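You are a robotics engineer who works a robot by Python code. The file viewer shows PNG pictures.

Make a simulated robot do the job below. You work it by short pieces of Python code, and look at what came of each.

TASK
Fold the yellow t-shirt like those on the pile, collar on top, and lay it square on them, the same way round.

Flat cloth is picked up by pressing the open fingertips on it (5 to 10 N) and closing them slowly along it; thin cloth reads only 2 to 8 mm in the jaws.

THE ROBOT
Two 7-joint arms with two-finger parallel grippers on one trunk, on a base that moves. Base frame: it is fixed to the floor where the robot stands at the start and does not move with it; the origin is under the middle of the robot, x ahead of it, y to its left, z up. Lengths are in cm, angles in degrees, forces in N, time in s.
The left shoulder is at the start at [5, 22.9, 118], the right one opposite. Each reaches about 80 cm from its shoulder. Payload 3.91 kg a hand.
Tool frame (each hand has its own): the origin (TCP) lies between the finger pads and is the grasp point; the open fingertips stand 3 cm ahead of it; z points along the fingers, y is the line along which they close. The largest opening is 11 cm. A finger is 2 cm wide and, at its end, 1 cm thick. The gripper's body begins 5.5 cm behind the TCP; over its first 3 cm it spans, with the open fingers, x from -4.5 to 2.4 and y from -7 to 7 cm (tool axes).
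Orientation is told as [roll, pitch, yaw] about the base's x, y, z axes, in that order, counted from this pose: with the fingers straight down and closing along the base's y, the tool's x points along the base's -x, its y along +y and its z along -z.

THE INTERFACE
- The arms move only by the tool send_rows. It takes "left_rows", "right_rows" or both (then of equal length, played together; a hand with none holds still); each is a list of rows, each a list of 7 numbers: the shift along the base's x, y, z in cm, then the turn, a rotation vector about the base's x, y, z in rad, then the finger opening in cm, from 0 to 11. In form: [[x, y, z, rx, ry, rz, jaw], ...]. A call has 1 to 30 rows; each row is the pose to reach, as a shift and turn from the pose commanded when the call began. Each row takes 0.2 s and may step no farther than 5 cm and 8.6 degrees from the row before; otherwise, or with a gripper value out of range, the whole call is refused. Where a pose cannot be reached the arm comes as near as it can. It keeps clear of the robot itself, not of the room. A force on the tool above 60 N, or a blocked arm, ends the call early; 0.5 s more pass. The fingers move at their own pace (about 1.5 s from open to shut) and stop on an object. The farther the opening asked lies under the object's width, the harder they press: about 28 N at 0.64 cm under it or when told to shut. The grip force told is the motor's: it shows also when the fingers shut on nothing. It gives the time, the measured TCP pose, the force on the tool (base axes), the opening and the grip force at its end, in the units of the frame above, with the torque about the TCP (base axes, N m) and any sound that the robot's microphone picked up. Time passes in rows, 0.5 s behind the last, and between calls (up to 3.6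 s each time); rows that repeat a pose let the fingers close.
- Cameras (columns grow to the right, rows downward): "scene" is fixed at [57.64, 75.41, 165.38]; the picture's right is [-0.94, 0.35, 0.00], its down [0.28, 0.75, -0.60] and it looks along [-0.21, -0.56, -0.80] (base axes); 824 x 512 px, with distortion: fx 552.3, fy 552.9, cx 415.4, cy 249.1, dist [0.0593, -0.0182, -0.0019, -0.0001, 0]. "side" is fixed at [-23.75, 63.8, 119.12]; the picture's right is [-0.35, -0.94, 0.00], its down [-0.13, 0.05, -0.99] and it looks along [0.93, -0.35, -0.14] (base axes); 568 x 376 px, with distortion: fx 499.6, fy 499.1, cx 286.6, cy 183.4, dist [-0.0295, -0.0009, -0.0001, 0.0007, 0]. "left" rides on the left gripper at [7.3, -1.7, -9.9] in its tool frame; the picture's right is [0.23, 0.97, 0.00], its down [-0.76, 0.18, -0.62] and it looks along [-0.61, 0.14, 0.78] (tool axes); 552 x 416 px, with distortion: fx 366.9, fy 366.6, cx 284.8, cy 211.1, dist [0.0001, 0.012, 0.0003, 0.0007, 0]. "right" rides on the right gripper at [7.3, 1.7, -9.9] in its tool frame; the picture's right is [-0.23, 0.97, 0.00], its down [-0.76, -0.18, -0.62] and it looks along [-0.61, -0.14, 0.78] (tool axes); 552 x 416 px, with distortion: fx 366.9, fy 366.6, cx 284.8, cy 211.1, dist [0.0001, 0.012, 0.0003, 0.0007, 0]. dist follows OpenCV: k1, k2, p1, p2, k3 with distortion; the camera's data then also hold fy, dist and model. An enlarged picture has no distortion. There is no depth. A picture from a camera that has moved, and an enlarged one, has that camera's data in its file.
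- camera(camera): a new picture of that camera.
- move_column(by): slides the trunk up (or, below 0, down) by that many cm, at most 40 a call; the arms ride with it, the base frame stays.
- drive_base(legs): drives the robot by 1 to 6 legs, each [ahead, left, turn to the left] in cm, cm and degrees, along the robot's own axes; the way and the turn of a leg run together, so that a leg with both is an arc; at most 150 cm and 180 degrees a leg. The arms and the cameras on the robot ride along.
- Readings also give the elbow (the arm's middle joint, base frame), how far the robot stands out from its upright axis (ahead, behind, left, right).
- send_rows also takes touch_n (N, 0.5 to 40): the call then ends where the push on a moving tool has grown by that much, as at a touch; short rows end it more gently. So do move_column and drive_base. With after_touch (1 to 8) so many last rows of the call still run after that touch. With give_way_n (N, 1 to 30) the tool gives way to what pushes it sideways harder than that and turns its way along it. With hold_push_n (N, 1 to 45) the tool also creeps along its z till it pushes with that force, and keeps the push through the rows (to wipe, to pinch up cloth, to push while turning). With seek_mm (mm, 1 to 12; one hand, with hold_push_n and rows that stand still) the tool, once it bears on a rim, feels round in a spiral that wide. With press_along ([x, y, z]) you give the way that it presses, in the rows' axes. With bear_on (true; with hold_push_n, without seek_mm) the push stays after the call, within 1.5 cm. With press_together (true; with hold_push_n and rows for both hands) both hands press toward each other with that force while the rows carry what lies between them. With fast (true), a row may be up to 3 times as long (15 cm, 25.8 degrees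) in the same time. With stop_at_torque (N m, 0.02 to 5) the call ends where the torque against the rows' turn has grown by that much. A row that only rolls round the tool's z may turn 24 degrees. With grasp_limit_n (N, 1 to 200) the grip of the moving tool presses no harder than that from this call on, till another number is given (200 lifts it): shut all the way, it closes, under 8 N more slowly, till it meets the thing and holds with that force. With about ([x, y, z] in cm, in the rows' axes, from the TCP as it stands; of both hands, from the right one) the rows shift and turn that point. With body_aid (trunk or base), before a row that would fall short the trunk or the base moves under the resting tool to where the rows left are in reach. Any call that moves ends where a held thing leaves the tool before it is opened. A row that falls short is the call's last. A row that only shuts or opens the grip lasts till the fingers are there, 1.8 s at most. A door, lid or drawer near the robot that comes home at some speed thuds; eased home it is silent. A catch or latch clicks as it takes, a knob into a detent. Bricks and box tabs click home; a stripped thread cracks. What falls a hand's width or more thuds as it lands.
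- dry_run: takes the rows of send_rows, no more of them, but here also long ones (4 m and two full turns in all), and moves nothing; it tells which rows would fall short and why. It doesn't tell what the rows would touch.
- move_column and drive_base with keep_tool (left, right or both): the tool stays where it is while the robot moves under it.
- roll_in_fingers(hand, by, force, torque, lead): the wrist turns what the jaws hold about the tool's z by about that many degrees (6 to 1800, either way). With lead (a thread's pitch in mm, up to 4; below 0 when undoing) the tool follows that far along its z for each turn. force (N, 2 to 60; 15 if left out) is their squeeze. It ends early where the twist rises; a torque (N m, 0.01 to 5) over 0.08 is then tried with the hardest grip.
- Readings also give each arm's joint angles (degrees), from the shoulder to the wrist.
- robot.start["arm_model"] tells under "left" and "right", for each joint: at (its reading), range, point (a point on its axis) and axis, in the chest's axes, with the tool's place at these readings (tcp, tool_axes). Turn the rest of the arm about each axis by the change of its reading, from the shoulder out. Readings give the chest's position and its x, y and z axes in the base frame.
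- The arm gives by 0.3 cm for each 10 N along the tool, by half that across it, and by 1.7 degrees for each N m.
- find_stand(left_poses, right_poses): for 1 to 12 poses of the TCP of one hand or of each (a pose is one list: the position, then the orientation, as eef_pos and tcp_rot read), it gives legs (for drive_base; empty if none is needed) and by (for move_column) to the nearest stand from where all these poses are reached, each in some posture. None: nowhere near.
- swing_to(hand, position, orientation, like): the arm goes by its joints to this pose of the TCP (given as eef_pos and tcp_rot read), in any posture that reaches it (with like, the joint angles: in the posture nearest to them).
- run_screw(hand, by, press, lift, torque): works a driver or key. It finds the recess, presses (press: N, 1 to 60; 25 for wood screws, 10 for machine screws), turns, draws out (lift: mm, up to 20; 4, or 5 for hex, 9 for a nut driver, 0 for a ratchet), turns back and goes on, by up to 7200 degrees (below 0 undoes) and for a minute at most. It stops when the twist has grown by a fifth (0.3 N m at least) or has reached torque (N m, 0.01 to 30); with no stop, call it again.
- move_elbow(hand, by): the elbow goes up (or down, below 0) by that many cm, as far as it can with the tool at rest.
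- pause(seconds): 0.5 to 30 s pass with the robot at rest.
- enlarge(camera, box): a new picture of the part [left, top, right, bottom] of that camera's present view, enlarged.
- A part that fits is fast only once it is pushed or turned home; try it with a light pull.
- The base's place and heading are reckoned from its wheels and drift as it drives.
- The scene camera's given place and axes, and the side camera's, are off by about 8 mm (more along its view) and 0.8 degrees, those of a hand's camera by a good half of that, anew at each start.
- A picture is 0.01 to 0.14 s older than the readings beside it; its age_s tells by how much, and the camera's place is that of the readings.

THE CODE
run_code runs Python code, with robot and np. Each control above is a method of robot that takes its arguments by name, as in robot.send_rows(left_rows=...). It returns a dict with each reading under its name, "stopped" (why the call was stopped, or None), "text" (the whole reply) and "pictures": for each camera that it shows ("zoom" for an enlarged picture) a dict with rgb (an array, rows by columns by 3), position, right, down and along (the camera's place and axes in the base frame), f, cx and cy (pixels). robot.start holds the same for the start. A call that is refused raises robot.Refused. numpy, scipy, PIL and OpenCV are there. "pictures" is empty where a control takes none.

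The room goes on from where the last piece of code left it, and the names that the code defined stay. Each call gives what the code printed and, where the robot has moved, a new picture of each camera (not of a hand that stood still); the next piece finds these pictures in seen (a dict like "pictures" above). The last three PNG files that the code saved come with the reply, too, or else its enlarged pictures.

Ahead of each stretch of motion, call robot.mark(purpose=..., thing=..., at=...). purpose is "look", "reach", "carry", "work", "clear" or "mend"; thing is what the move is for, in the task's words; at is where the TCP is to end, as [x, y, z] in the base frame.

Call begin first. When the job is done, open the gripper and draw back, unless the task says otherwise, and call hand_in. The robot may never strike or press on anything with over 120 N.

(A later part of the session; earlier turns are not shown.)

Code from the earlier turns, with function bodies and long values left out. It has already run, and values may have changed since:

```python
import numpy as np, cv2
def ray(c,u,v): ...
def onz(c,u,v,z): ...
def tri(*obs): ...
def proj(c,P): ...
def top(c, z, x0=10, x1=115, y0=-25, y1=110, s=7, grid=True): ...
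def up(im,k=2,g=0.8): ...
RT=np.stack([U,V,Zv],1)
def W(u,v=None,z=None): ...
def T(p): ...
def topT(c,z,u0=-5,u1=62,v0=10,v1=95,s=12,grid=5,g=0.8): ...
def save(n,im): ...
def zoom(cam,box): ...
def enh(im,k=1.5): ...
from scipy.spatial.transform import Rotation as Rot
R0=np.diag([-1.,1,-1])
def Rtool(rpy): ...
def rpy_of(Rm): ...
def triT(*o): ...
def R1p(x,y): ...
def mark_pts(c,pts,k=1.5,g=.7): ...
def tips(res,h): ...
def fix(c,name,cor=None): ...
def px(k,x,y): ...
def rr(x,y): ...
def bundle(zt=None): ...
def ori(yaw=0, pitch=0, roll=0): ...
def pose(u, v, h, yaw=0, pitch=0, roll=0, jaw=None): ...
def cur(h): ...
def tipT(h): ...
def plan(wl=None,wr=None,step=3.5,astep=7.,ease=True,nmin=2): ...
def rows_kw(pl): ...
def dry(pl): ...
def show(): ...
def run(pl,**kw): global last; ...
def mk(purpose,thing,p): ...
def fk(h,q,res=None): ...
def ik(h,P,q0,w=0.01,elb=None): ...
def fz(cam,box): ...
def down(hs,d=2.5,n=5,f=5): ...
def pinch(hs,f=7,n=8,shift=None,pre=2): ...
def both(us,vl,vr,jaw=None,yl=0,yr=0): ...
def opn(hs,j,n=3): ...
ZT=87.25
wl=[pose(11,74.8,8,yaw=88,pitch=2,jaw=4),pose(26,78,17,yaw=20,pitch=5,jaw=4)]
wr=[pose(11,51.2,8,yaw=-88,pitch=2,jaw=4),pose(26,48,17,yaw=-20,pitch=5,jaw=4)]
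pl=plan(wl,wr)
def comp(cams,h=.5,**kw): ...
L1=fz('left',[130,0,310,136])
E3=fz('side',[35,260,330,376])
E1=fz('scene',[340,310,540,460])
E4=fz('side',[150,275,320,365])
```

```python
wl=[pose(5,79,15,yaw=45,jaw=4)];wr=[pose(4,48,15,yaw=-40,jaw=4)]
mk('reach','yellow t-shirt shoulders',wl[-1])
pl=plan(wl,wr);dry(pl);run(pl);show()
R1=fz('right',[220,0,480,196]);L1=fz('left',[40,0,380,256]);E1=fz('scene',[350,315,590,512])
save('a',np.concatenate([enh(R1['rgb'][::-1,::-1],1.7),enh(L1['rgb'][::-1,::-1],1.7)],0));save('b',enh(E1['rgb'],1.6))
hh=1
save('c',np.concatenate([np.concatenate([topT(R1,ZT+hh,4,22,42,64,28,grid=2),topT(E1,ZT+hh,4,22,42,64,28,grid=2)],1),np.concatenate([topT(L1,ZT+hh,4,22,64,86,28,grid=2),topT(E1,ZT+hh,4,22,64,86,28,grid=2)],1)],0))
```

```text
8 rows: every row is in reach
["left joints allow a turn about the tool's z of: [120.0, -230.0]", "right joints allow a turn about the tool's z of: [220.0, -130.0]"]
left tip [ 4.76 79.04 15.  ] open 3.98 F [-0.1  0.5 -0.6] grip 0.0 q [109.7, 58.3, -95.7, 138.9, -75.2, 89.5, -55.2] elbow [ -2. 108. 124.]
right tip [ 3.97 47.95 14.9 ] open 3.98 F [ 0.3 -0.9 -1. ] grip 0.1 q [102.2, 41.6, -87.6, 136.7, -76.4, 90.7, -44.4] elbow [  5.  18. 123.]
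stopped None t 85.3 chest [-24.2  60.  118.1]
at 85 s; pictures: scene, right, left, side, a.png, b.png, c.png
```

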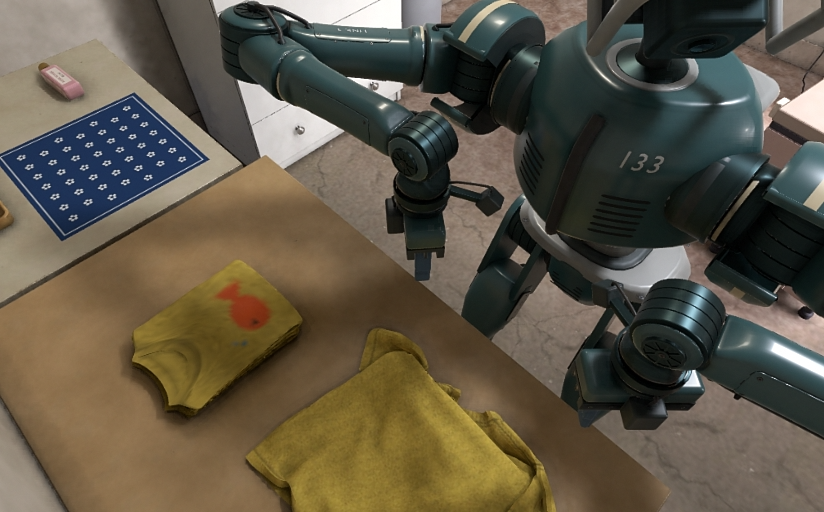

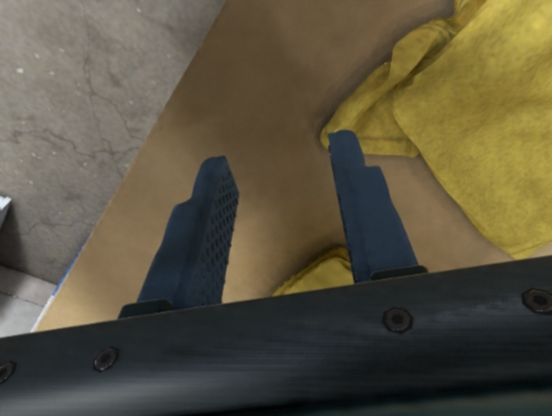

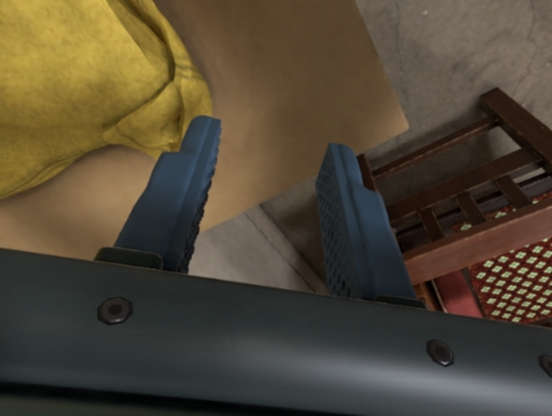

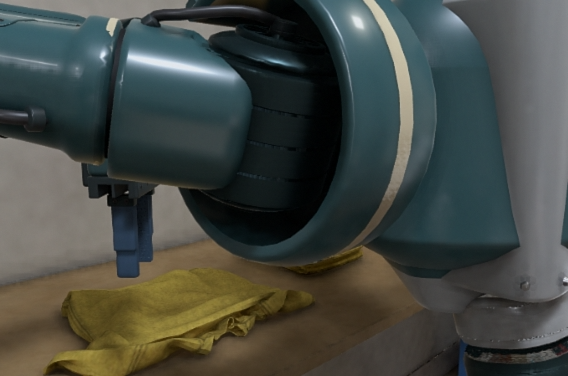

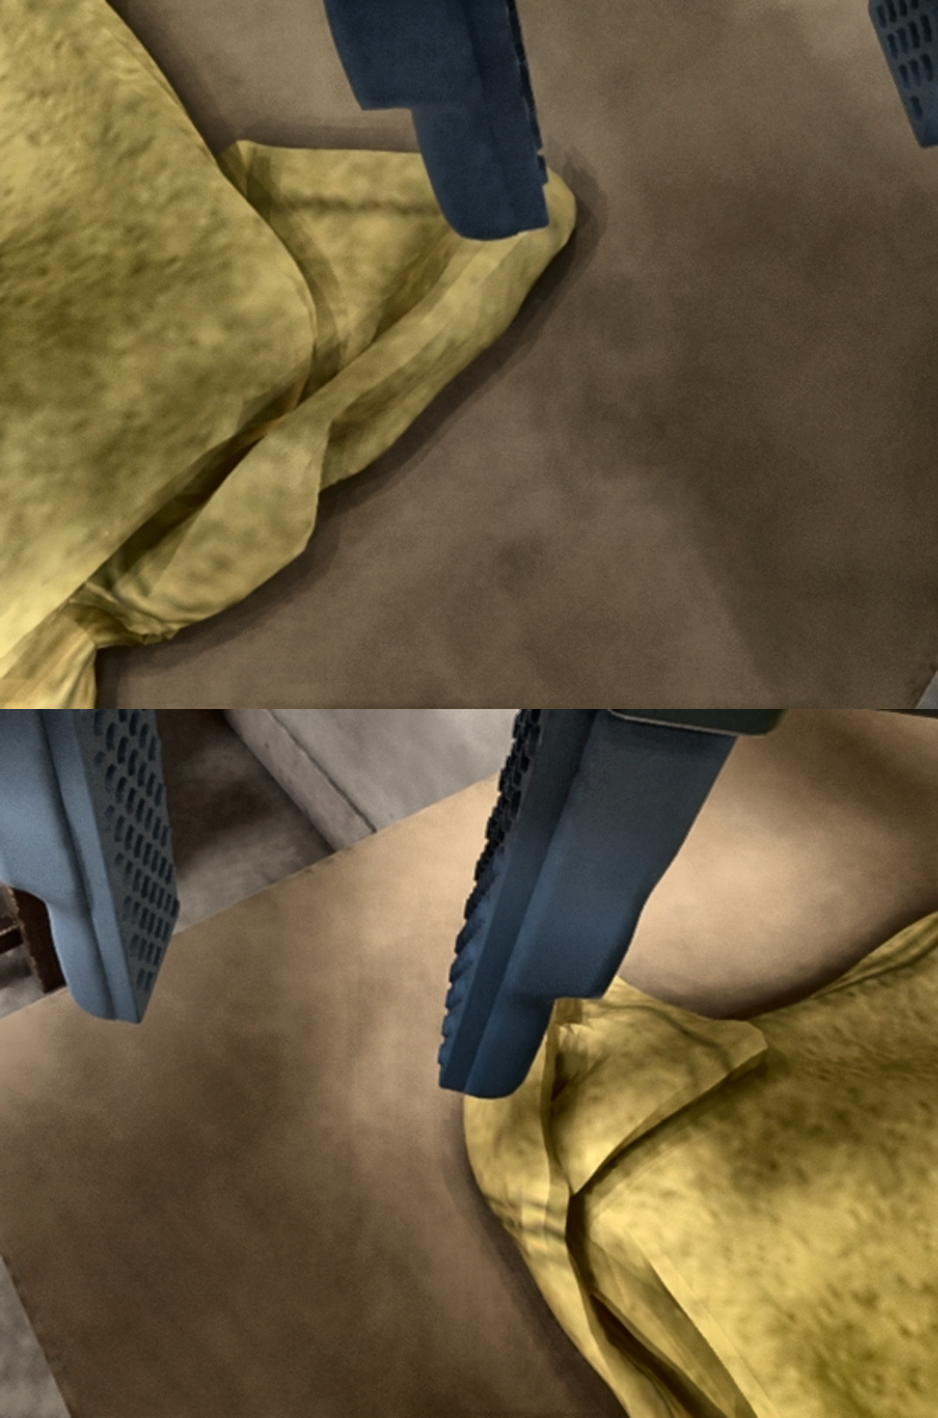

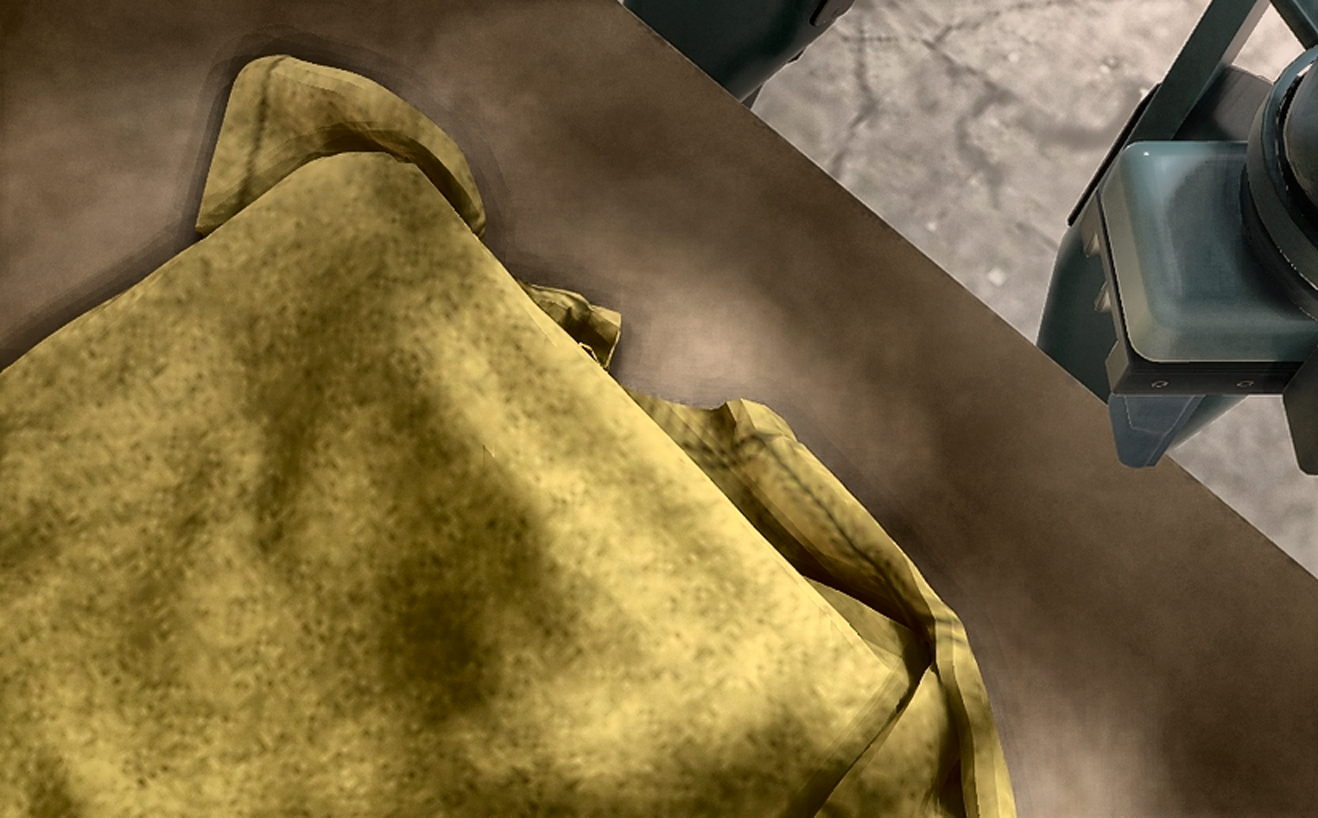

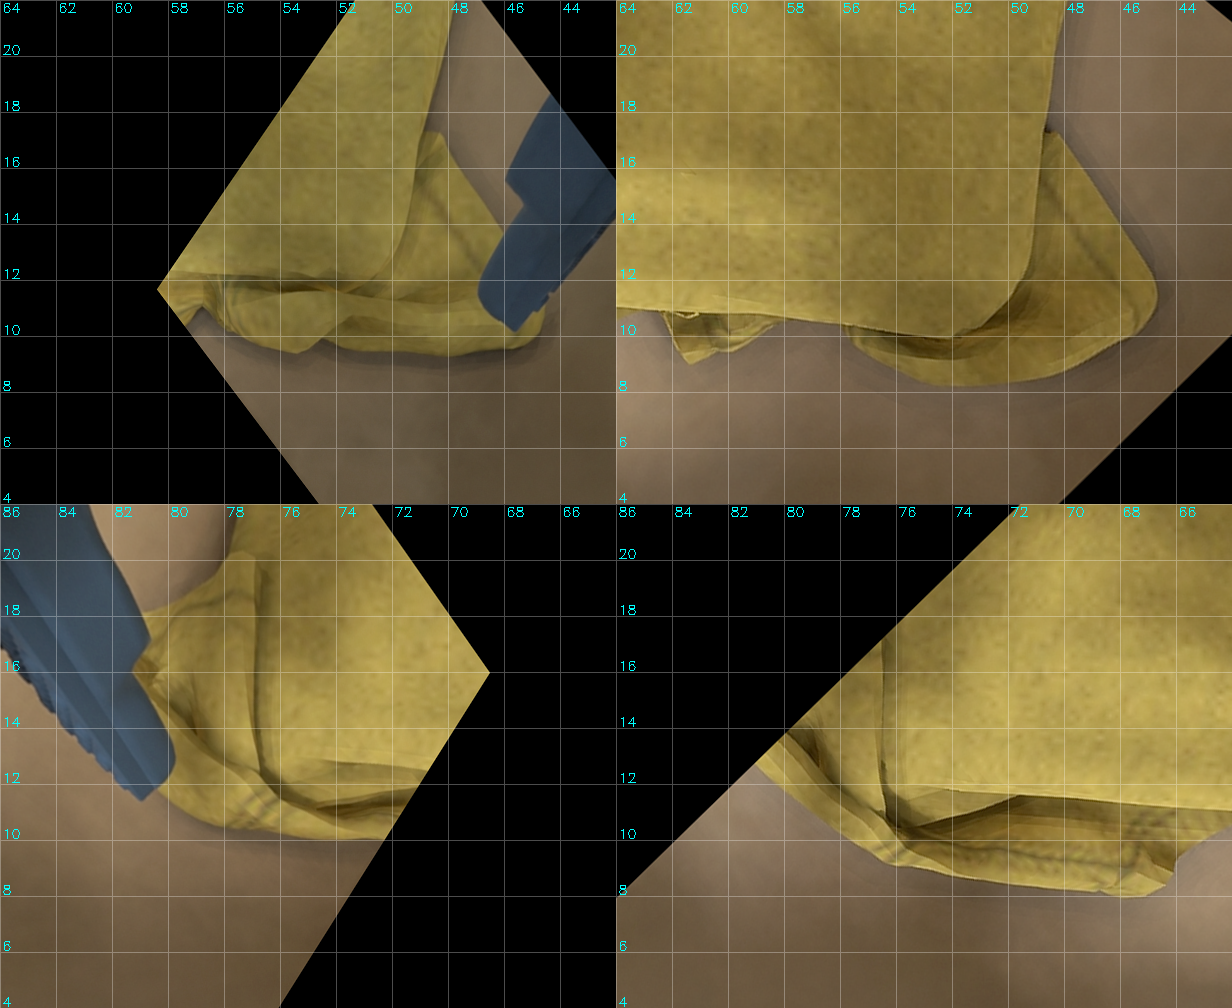

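```python
SL=fz('side',[90,315,220,376]);SR=fz('side',[225,275,320,338]);CL=fz('scene',[470,400,590,490]);CR=fz('scene',[350,320,480,410]);HL=fz('left',[110,0,240,130]);HR=fz('right',[315,0,475,160])
def gridim(c,k=1.3):
    im=enh(c['rgb'],k)
    for x in range(0,c['rgb'].shape[1],50): cv2.putText(im,str(x),(int(x*k),10),0,.35,(0,255,255),1);cv2.line(im,(int(x*k),0),(int(x*k),16),(0,255,255),1)
    for y in range(50,c['rgb'].shape[0],50): cv2.putText(im,str(y),(8,int(y*k)+4),0,.35,(0,255,255),1);cv2.line(im,(0,int(y*k)),(7,int(y*k)),(0,255,255),1)
    return im
def hcat(ims):
    H=max(i.shape[0] for i in ims);return np.concatenate([np.pad(i,((0,H-i.shape[0]),(0,0),(0,0))) for i in ims],1)
def vcat(ims):
    Wd=max(i.shape[1] for i in ims);return np.concatenate([np.pad(i,((0,0),(0,Wd-i.shape[1]),(0,0))) for i in ims],0)
save('a',vcat([hcat([gridim(SL,1),gridim(HL,1)]),gridim(CL,1)]));save('b',vcat([hcat([gridim(SR,1),gridim(HR,1)]),gridim(CR,1)]))
print(SL['rgb'].shape,HL['rgb'].shape,SR['rgb'].shape)
```

```text
(377, 568, 3) (417, 552, 3) (377, 568, 3)
at 85 s; pictures: a.png, b.png
```

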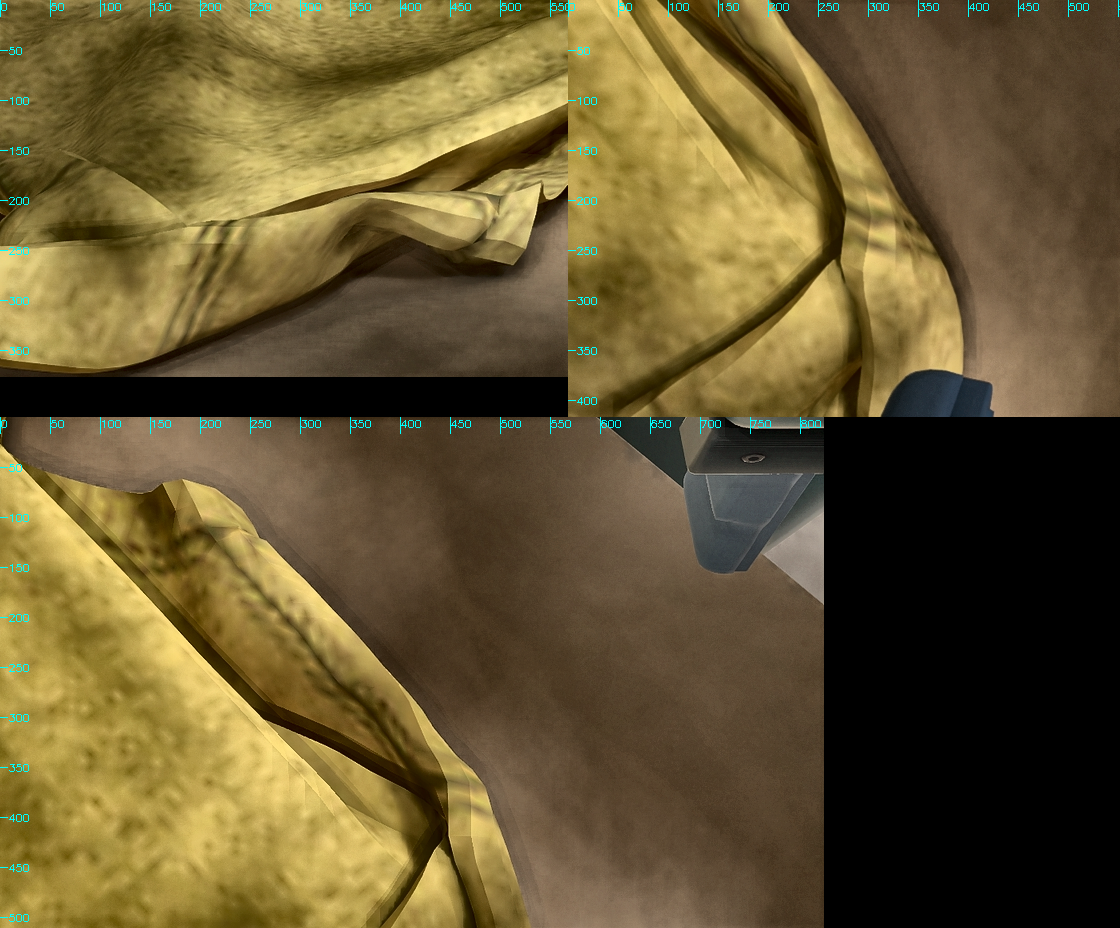

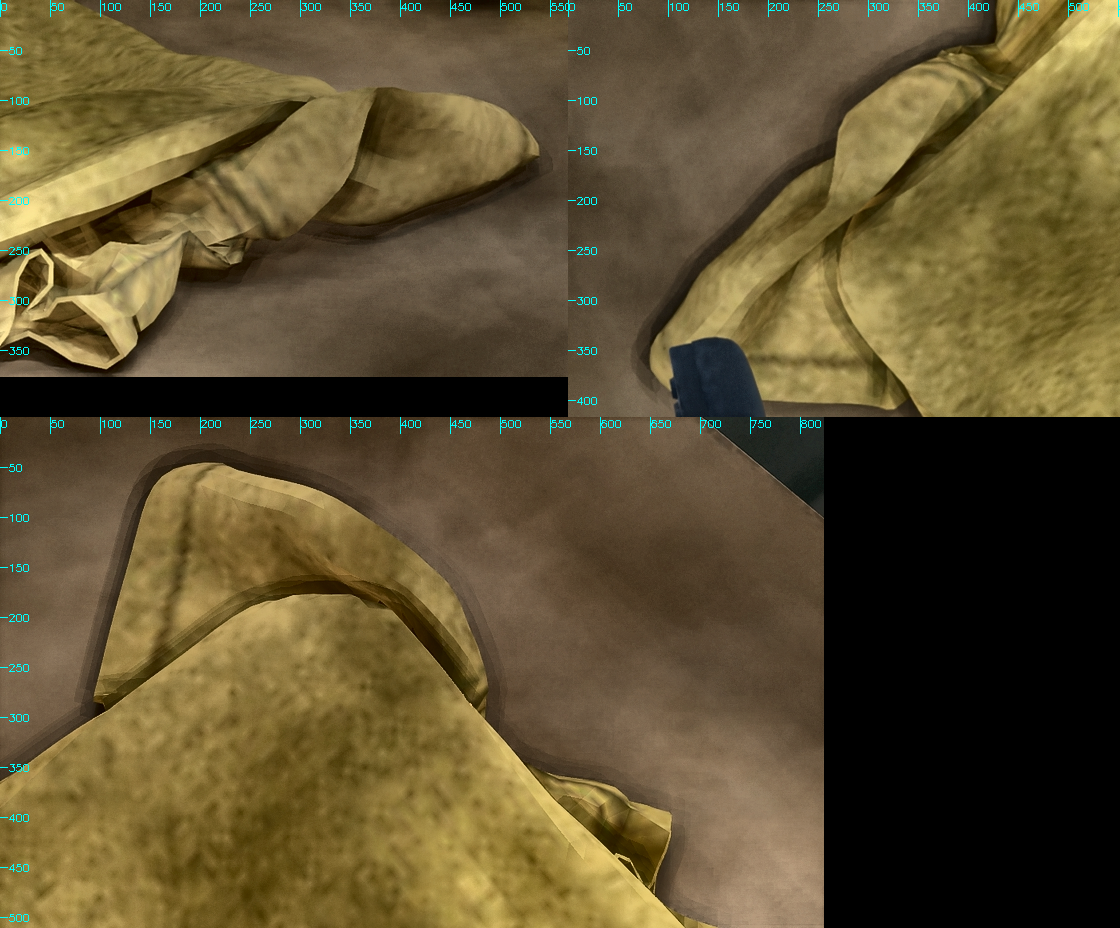

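```python
def ori(yaw=0,pitch=0,roll=0,az=0):
    return RT@Rot.from_euler('z',az,degrees=True).as_matrix()@Rot.from_euler('y',-pitch,degrees=True).as_matrix()@Rot.from_euler('x',roll,degrees=True).as_matrix()@Rot.from_euler('z',yaw,degrees=True).as_matrix()@R0
def pose(u,v,h,yaw=0,pitch=0,roll=0,az=0,jaw=None):
    Rm=ori(yaw,pitch,roll,az);return (W(u,v,ZT+h)-3*Rm[:,2],Rm,jaw)
def dryw(wl=None,wr=None):
    pl={}
    for h,w in(('left',wl),('right',wr)):
        if not w: continue
        p0,R0_,j=cur(h);pl[h]=np.array([np.r_[p-p0,Rot.from_matrix(Rm@R0_.T).as_rotvec(),j if jj is None else jj] for p,Rm,jj in w])
    print(robot.dry_run(**rows_kw(pl))['text'])
seq=[(pose(22,66,12,pitch=12,jaw=3.8),pose(8,47,10,jaw=3.8)),
(pose(35.2,47.3,5,pitch=24,az=-8),pose(11.3,45.7,5,az=14)),
(pose(35.2,47.3,.5,pitch=24,az=-8),pose(11.3,45.7,.2,az=14)),
(pose(38,54,15,pitch=25,jaw=0),pose(9,52,17,roll=10,jaw=0)),
(pose(40,68,38,pitch=28),pose(8.5,68,42,roll=35)),
(pose(40,86,37,pitch=28,az=10),pose(8.5,86,42,roll=50)),
(pose(40,78,32,pitch=28,az=10),pose(8.5,78,37,roll=45)),
(pose(40,62,15,pitch=28),pose(8.5,59,18,roll=20)),
(pose(40.3,48.8,1.5,pitch=30,az=-15),pose(8.5,43.3,1.5)),
(pose(40.3,53,5,pitch=28,az=-12),pose(8.5,53,9)),
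(pose(40.3,58,1.5,pitch=25,az=-10),pose(8.5,63,1.5))]
dryw([a for a,b in seq],[b for a,b in seq])
```

```text
every row is in reach
at 85 s; pictures: scene, side
```

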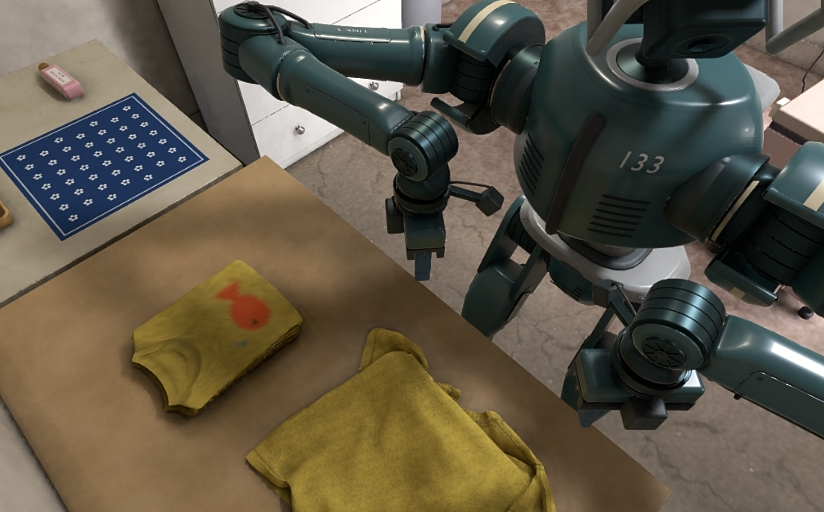

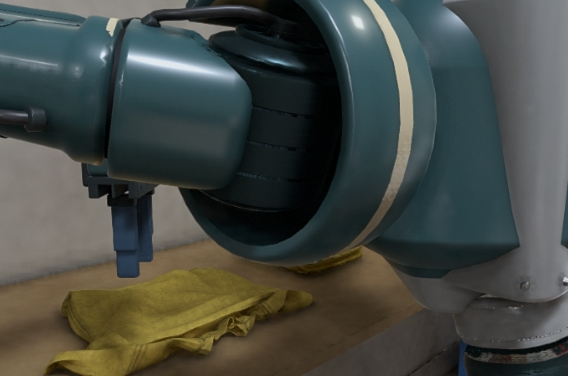

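```python
wl=[pose(22,66,12,yaw=15,pitch=12,jaw=3.8),pose(34,48.5,5.5,pitch=23,az=-8),pose(35.3,47.3,1.6,pitch=24,az=-8)]
wr=[pose(8,46.5,10,az=-5,jaw=3.8),pose(11.2,45.7,5,az=14),pose(11.3,45.7,2.2,az=14)]
mk('reach','yellow t-shirt right sleeve and hem corner',wl[-1])
run(plan(wl,wr));show()
def hands(k=1.5):
    save('a',hcat([enh(fz(h,[140,10,420,221])['rgb'][::-1,::-1],k) for h in('left','right')]))
hands()
```

```text
["left joints allow a turn about the tool's z of: [50.0, -300.0]", "right joints allow a turn about the tool's z of: [290.0, -60.0]"]
left tip [35.41 47.22  1.51] open 3.85 F [-0.3  0.1  0. ] grip 0.0 q [85.6, -15.9, -104.4, 43.3, -103.6, 63.8, -122.2] elbow [ 10.  73. 115.]
right tip [11.31 45.63  2.2 ] open 3.86 F [-0.1 -0.5  0. ] grip 0.0 q [86.2, 43.9, -98.7, 123.2, -98.3, 82.5, -113.8] elbow [  4.  17. 116.]
stopped None t 88.9 chest [-24.4  60.  117.7]
at 89 s; pictures: scene, right, left, side, a.png
```

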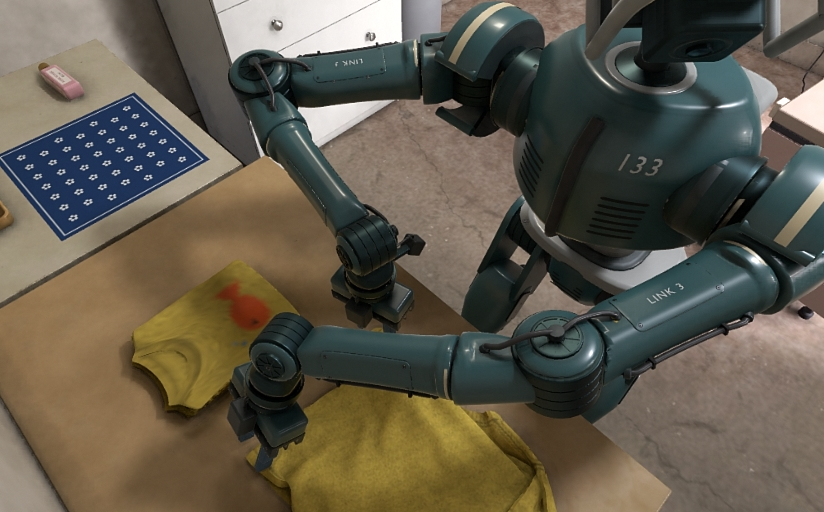

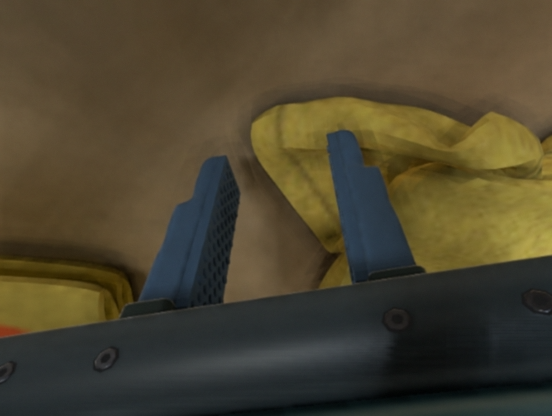

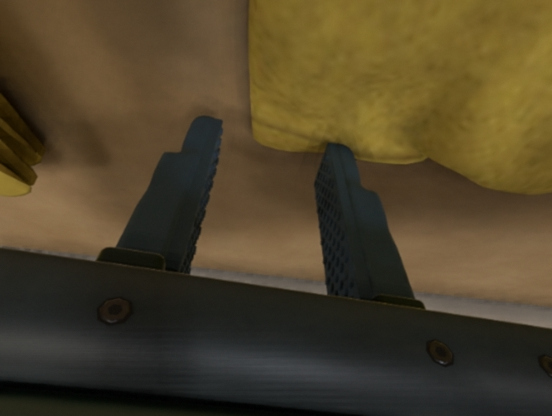

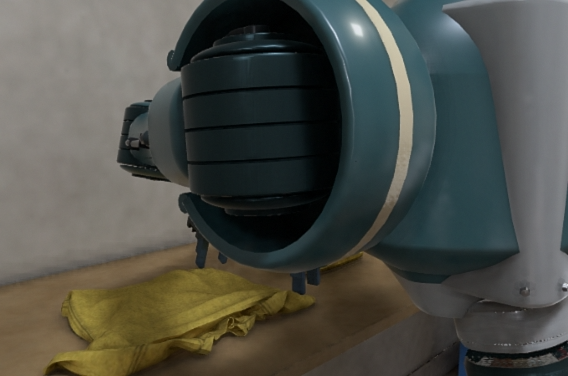

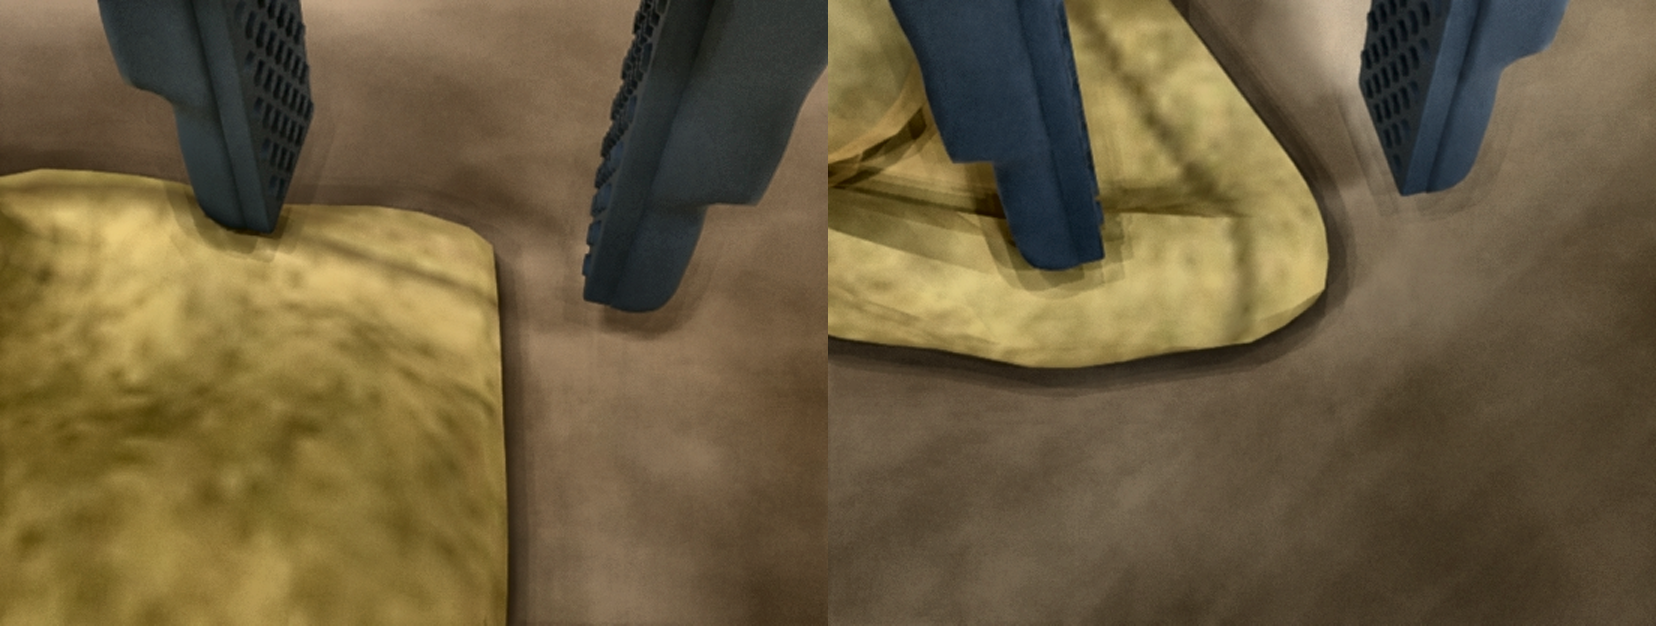

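```python
mk('work','yellow t-shirt: pinch sleeve and hem corner',pose(34.9,47.3,.5,pitch=24,az=-8))
run(plan([pose(34.8,47.3,.65,pitch=24,az=-8)],[pose(11.3,45.8,.35,az=14)],step=.7))
pinch(['left','right'],f=6,n=6,pre=3);hands()
```

```text
["left joints allow a turn about the tool's z of: [50.0, -300.0]", "right joints allow a turn about the tool's z of: [290.0, -60.0]"]
["left joints allow a turn about the tool's z of: [50.0, -300.0]", "right joints allow a turn about the tool's z of: [290.0, -60.0]"]
left tip [35.15 47.22  0.36] open 0.26 F [0.6 0.4 7.3] grip 27.1 q [84.6, -15.6, -105.8, 44.6, -105.2, 62.6, -119.8] elbow [ 10.  73. 115.]
right tip [11.41 46.06 -0.09] open 0.6 F [-0.9 -0.3  6.3] grip 3.5 q [83.4, 43.8, -100.1, 122.4, -102.1, 79.8, -114.1] elbow [  4.  17. 115.]
stopped None t 101.2 chest [-24.4  59.9 117.7]
at 101 s; pictures: scene, right, left, side, a.png
```

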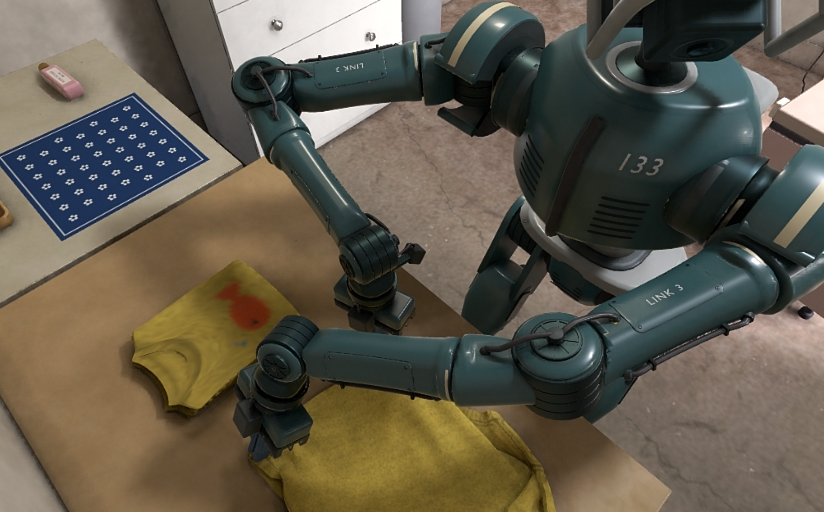

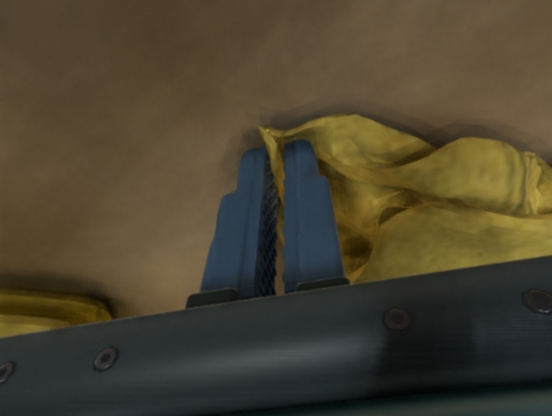

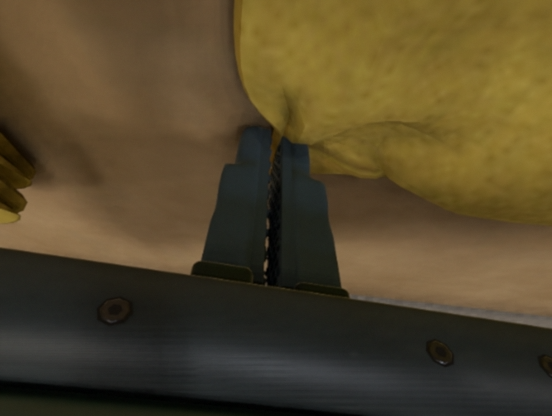

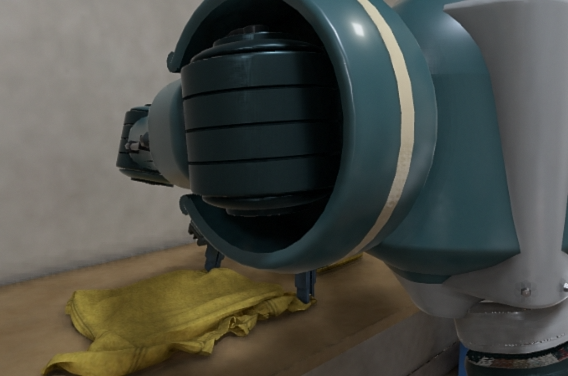

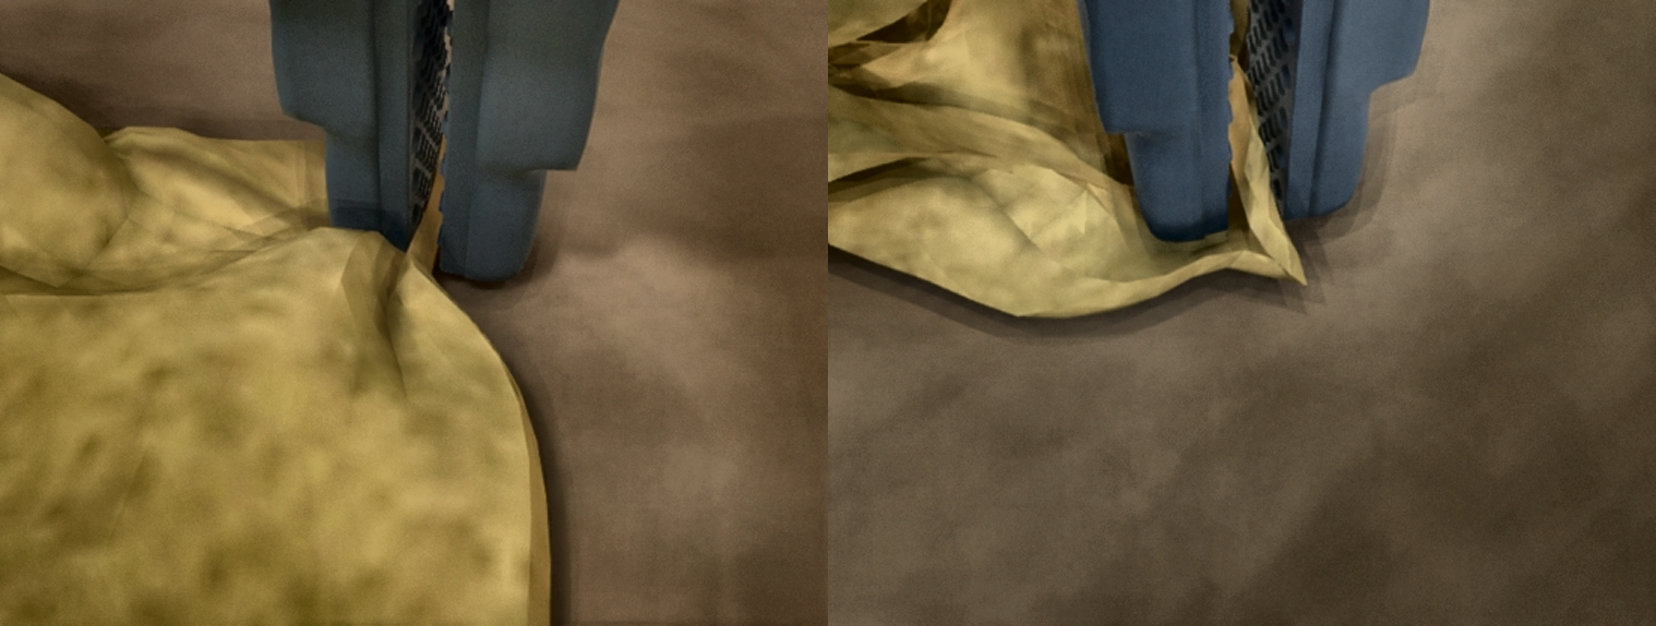

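```python
wl=[pose(35.6,48,4,pitch=24,az=-8),pose(38,55,17,pitch=25,az=-4),pose(40,68,39,pitch=28)]
wr=[pose(11,46.5,4,az=12),pose(9.2,53,19,roll=10,az=5),pose(9,68,43,roll=35)]
mk('work','yellow t-shirt: lift it by its side',wl[-1])
pl=plan(wl,wr,step=2.8);run(pl);show()
save('a',up(fz('side',[0,100,330,360])['rgb'],2));save('b',up(fz('scene',[250,150,760,512])['rgb'],1.6))
```

```text
["left joints allow a turn about the tool's z of: [20.0, -310.0]", "right joints allow a turn about the tool's z of: [310.0, -90.0]"]
left tip [40.2  67.91 38.61] open 0.21 F [ 0.7  0.2 -0.3] grip 27.2 q [118.9, 6.4, -89.6, 43.3, -89.3, 91.2, -143.4] elbow [  8.  85. 133.]
right tip [ 8.85 67.99 42.83] open 0.25 F [-0.2  1.5 -0.3] grip 28.2 q [116.8, 16.8, -63.7, 92.2, -58.7, 85.0, -89.5] elbow [  8.  30. 132.]
stopped None t 105.4 chest [-24.3  59.9 118.2]
at 106 s; pictures: scene, right, left, side, a.png, b.png
```

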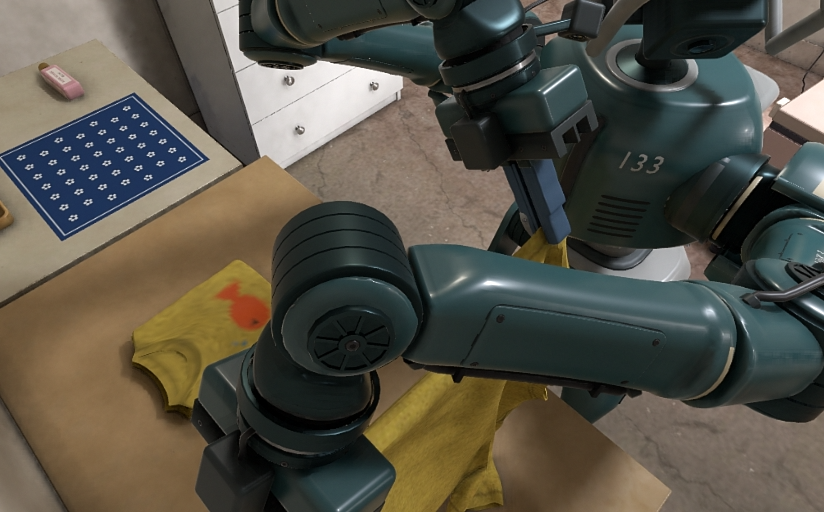

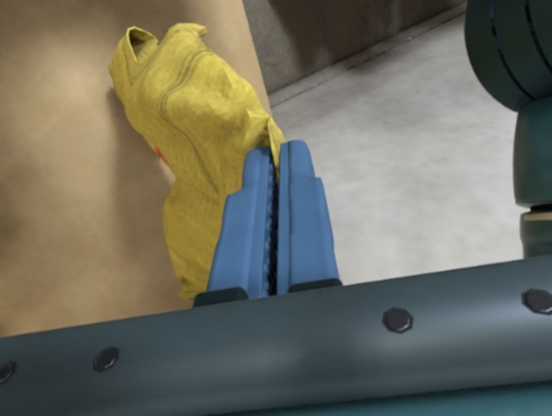

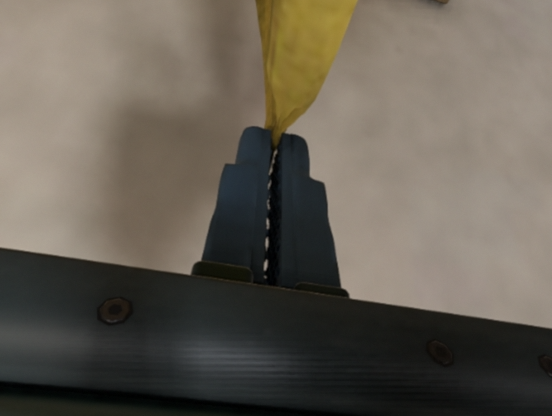

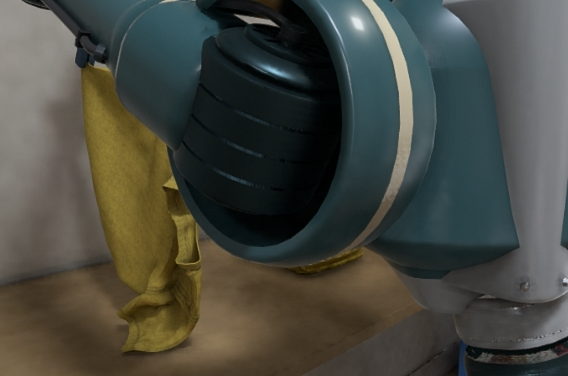

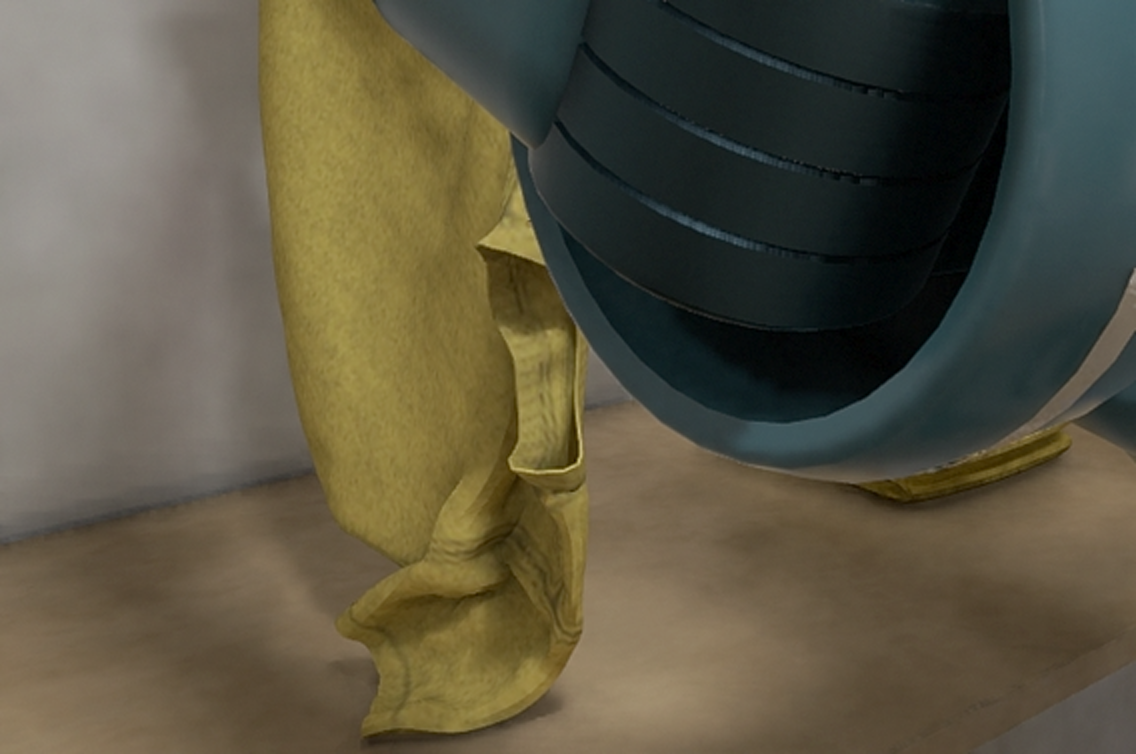

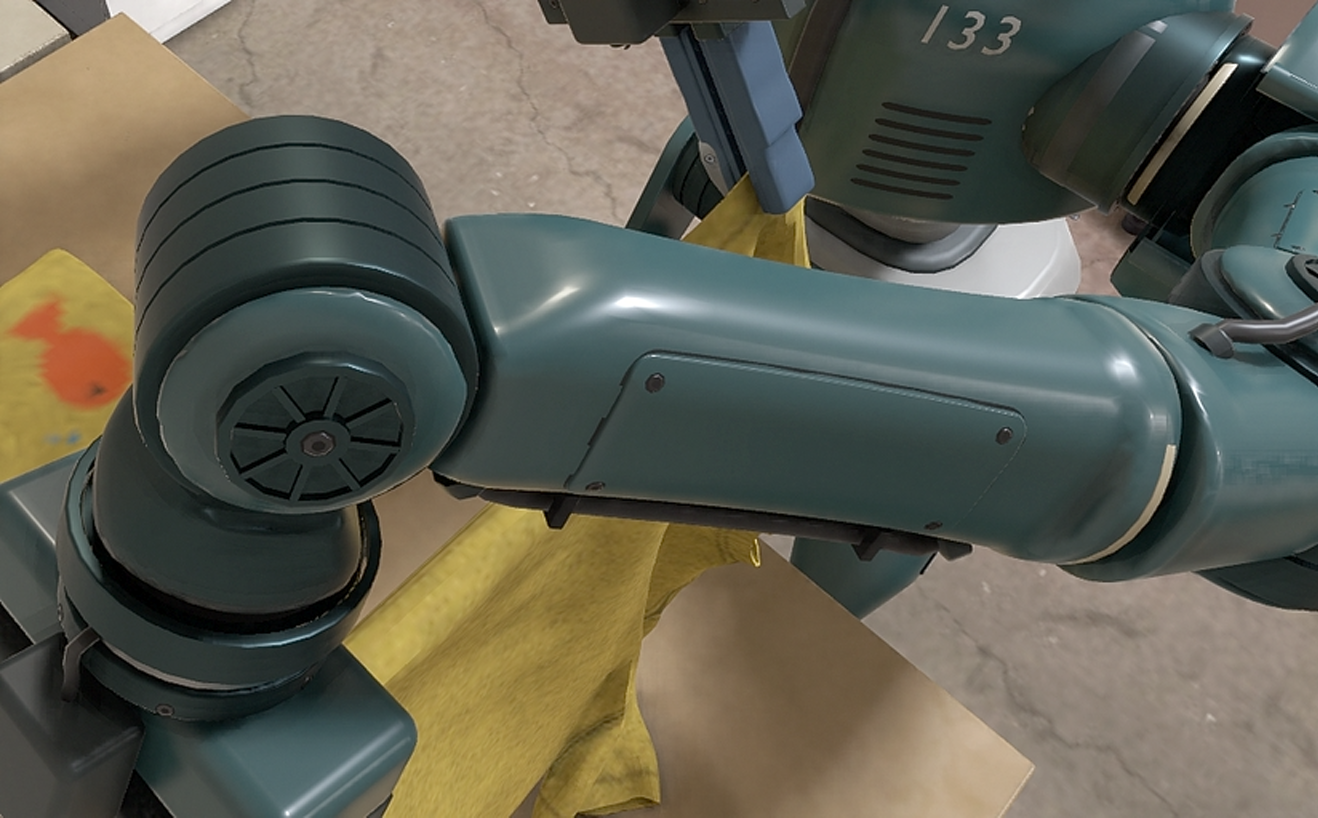

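```python
SD=fz('side',[0,100,330,360]);CS=fz('scene',[250,150,760,512]);HR=fz('right',[90,10,330,310])
print('sleeve tip',T(onz(SD,*px(2,362,736),ZT+.3)).round(1),T(onz(CS,*px(1.6,660,803),ZT+.3)).round(1),triT((SD,*px(2,362,736)),(CS,*px(1.6,660,803))))
def onv(c,x,y,v):
    o,r_=ray(c,x,y);o=T(o);r_=r_@RT;p=o+r_*(v-o[1])/r_[1];p[2]-=ZT;return p.round(1)
print('neck',triT((SD,*px(2,477,245)),(CS,*px(1.6,760,565))))
for n,(x,y) in dict(hemb=(330,515),hem2=(300,430),arm=(420,565),neckL=(512,470),sh=(580,635)).items(): print(n,onv(SD,*px(2,x,y),68))
save('a',enh(HR['rgb'],2.2))
```

```text
sleeve tip [16.  76.8 87.6] [16.7 75.7 87.6] (array([16.7, 76. , 87.2]), [0.42, 0.42])
neck (array([ 11.1,  73.3, 109.8]), [0.32, 0.32])
hemb [37.8 68.   3. ]
hem2 [41.3 68.   7.5]
arm [27.  68.   2.8]
neckL [17.2 68.  10.3]
sh [11.8 68.   3.6]
at 107 s; pictures: a.png
```

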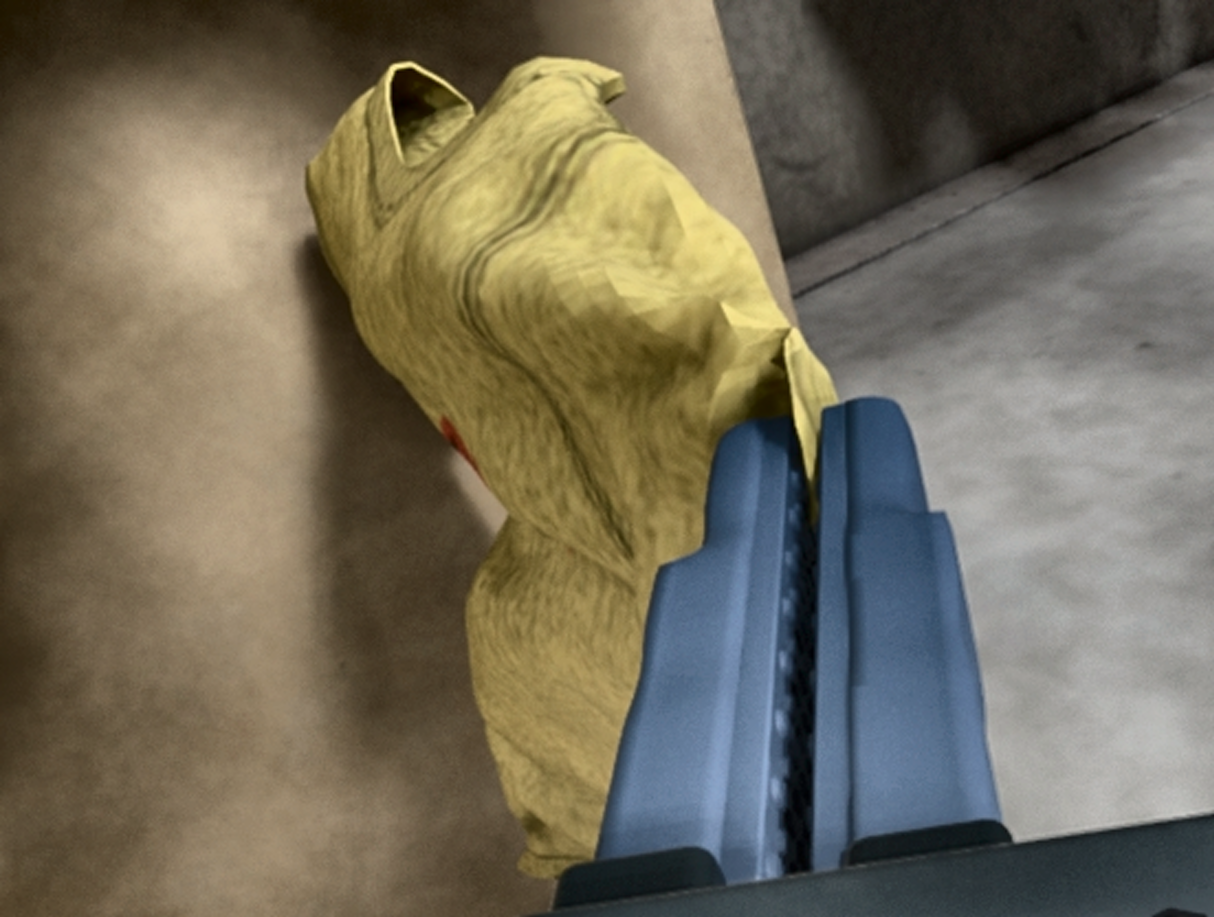

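```python
wl=[pose(40,76,43,pitch=30,az=5),pose(40,88,42,pitch=30,az=12),pose(40,84,37,pitch=30,az=10),pose(40,76,32,pitch=29,az=6),pose(40.2,61.5,17.5,pitch=28,az=-3),pose(40.3,50.5,5,pitch=30,az=-13),pose(40.3,47,1.8,pitch=32,az=-17)]
wr=[pose(8.8,76,49,roll=48),pose(8.5,87,48.5,roll=58),pose(8.5,82.5,43.5,roll=52),pose(8.5,74,38,roll=42),pose(8.5,57,22,roll=20),pose(8.5,44,6,roll=3),pose(8.5,40,1.8)]
dry(plan(wl,wr,step=3))
```

```text
30 rows: every row is in reach
at 107 s; pictures: scene, side
```

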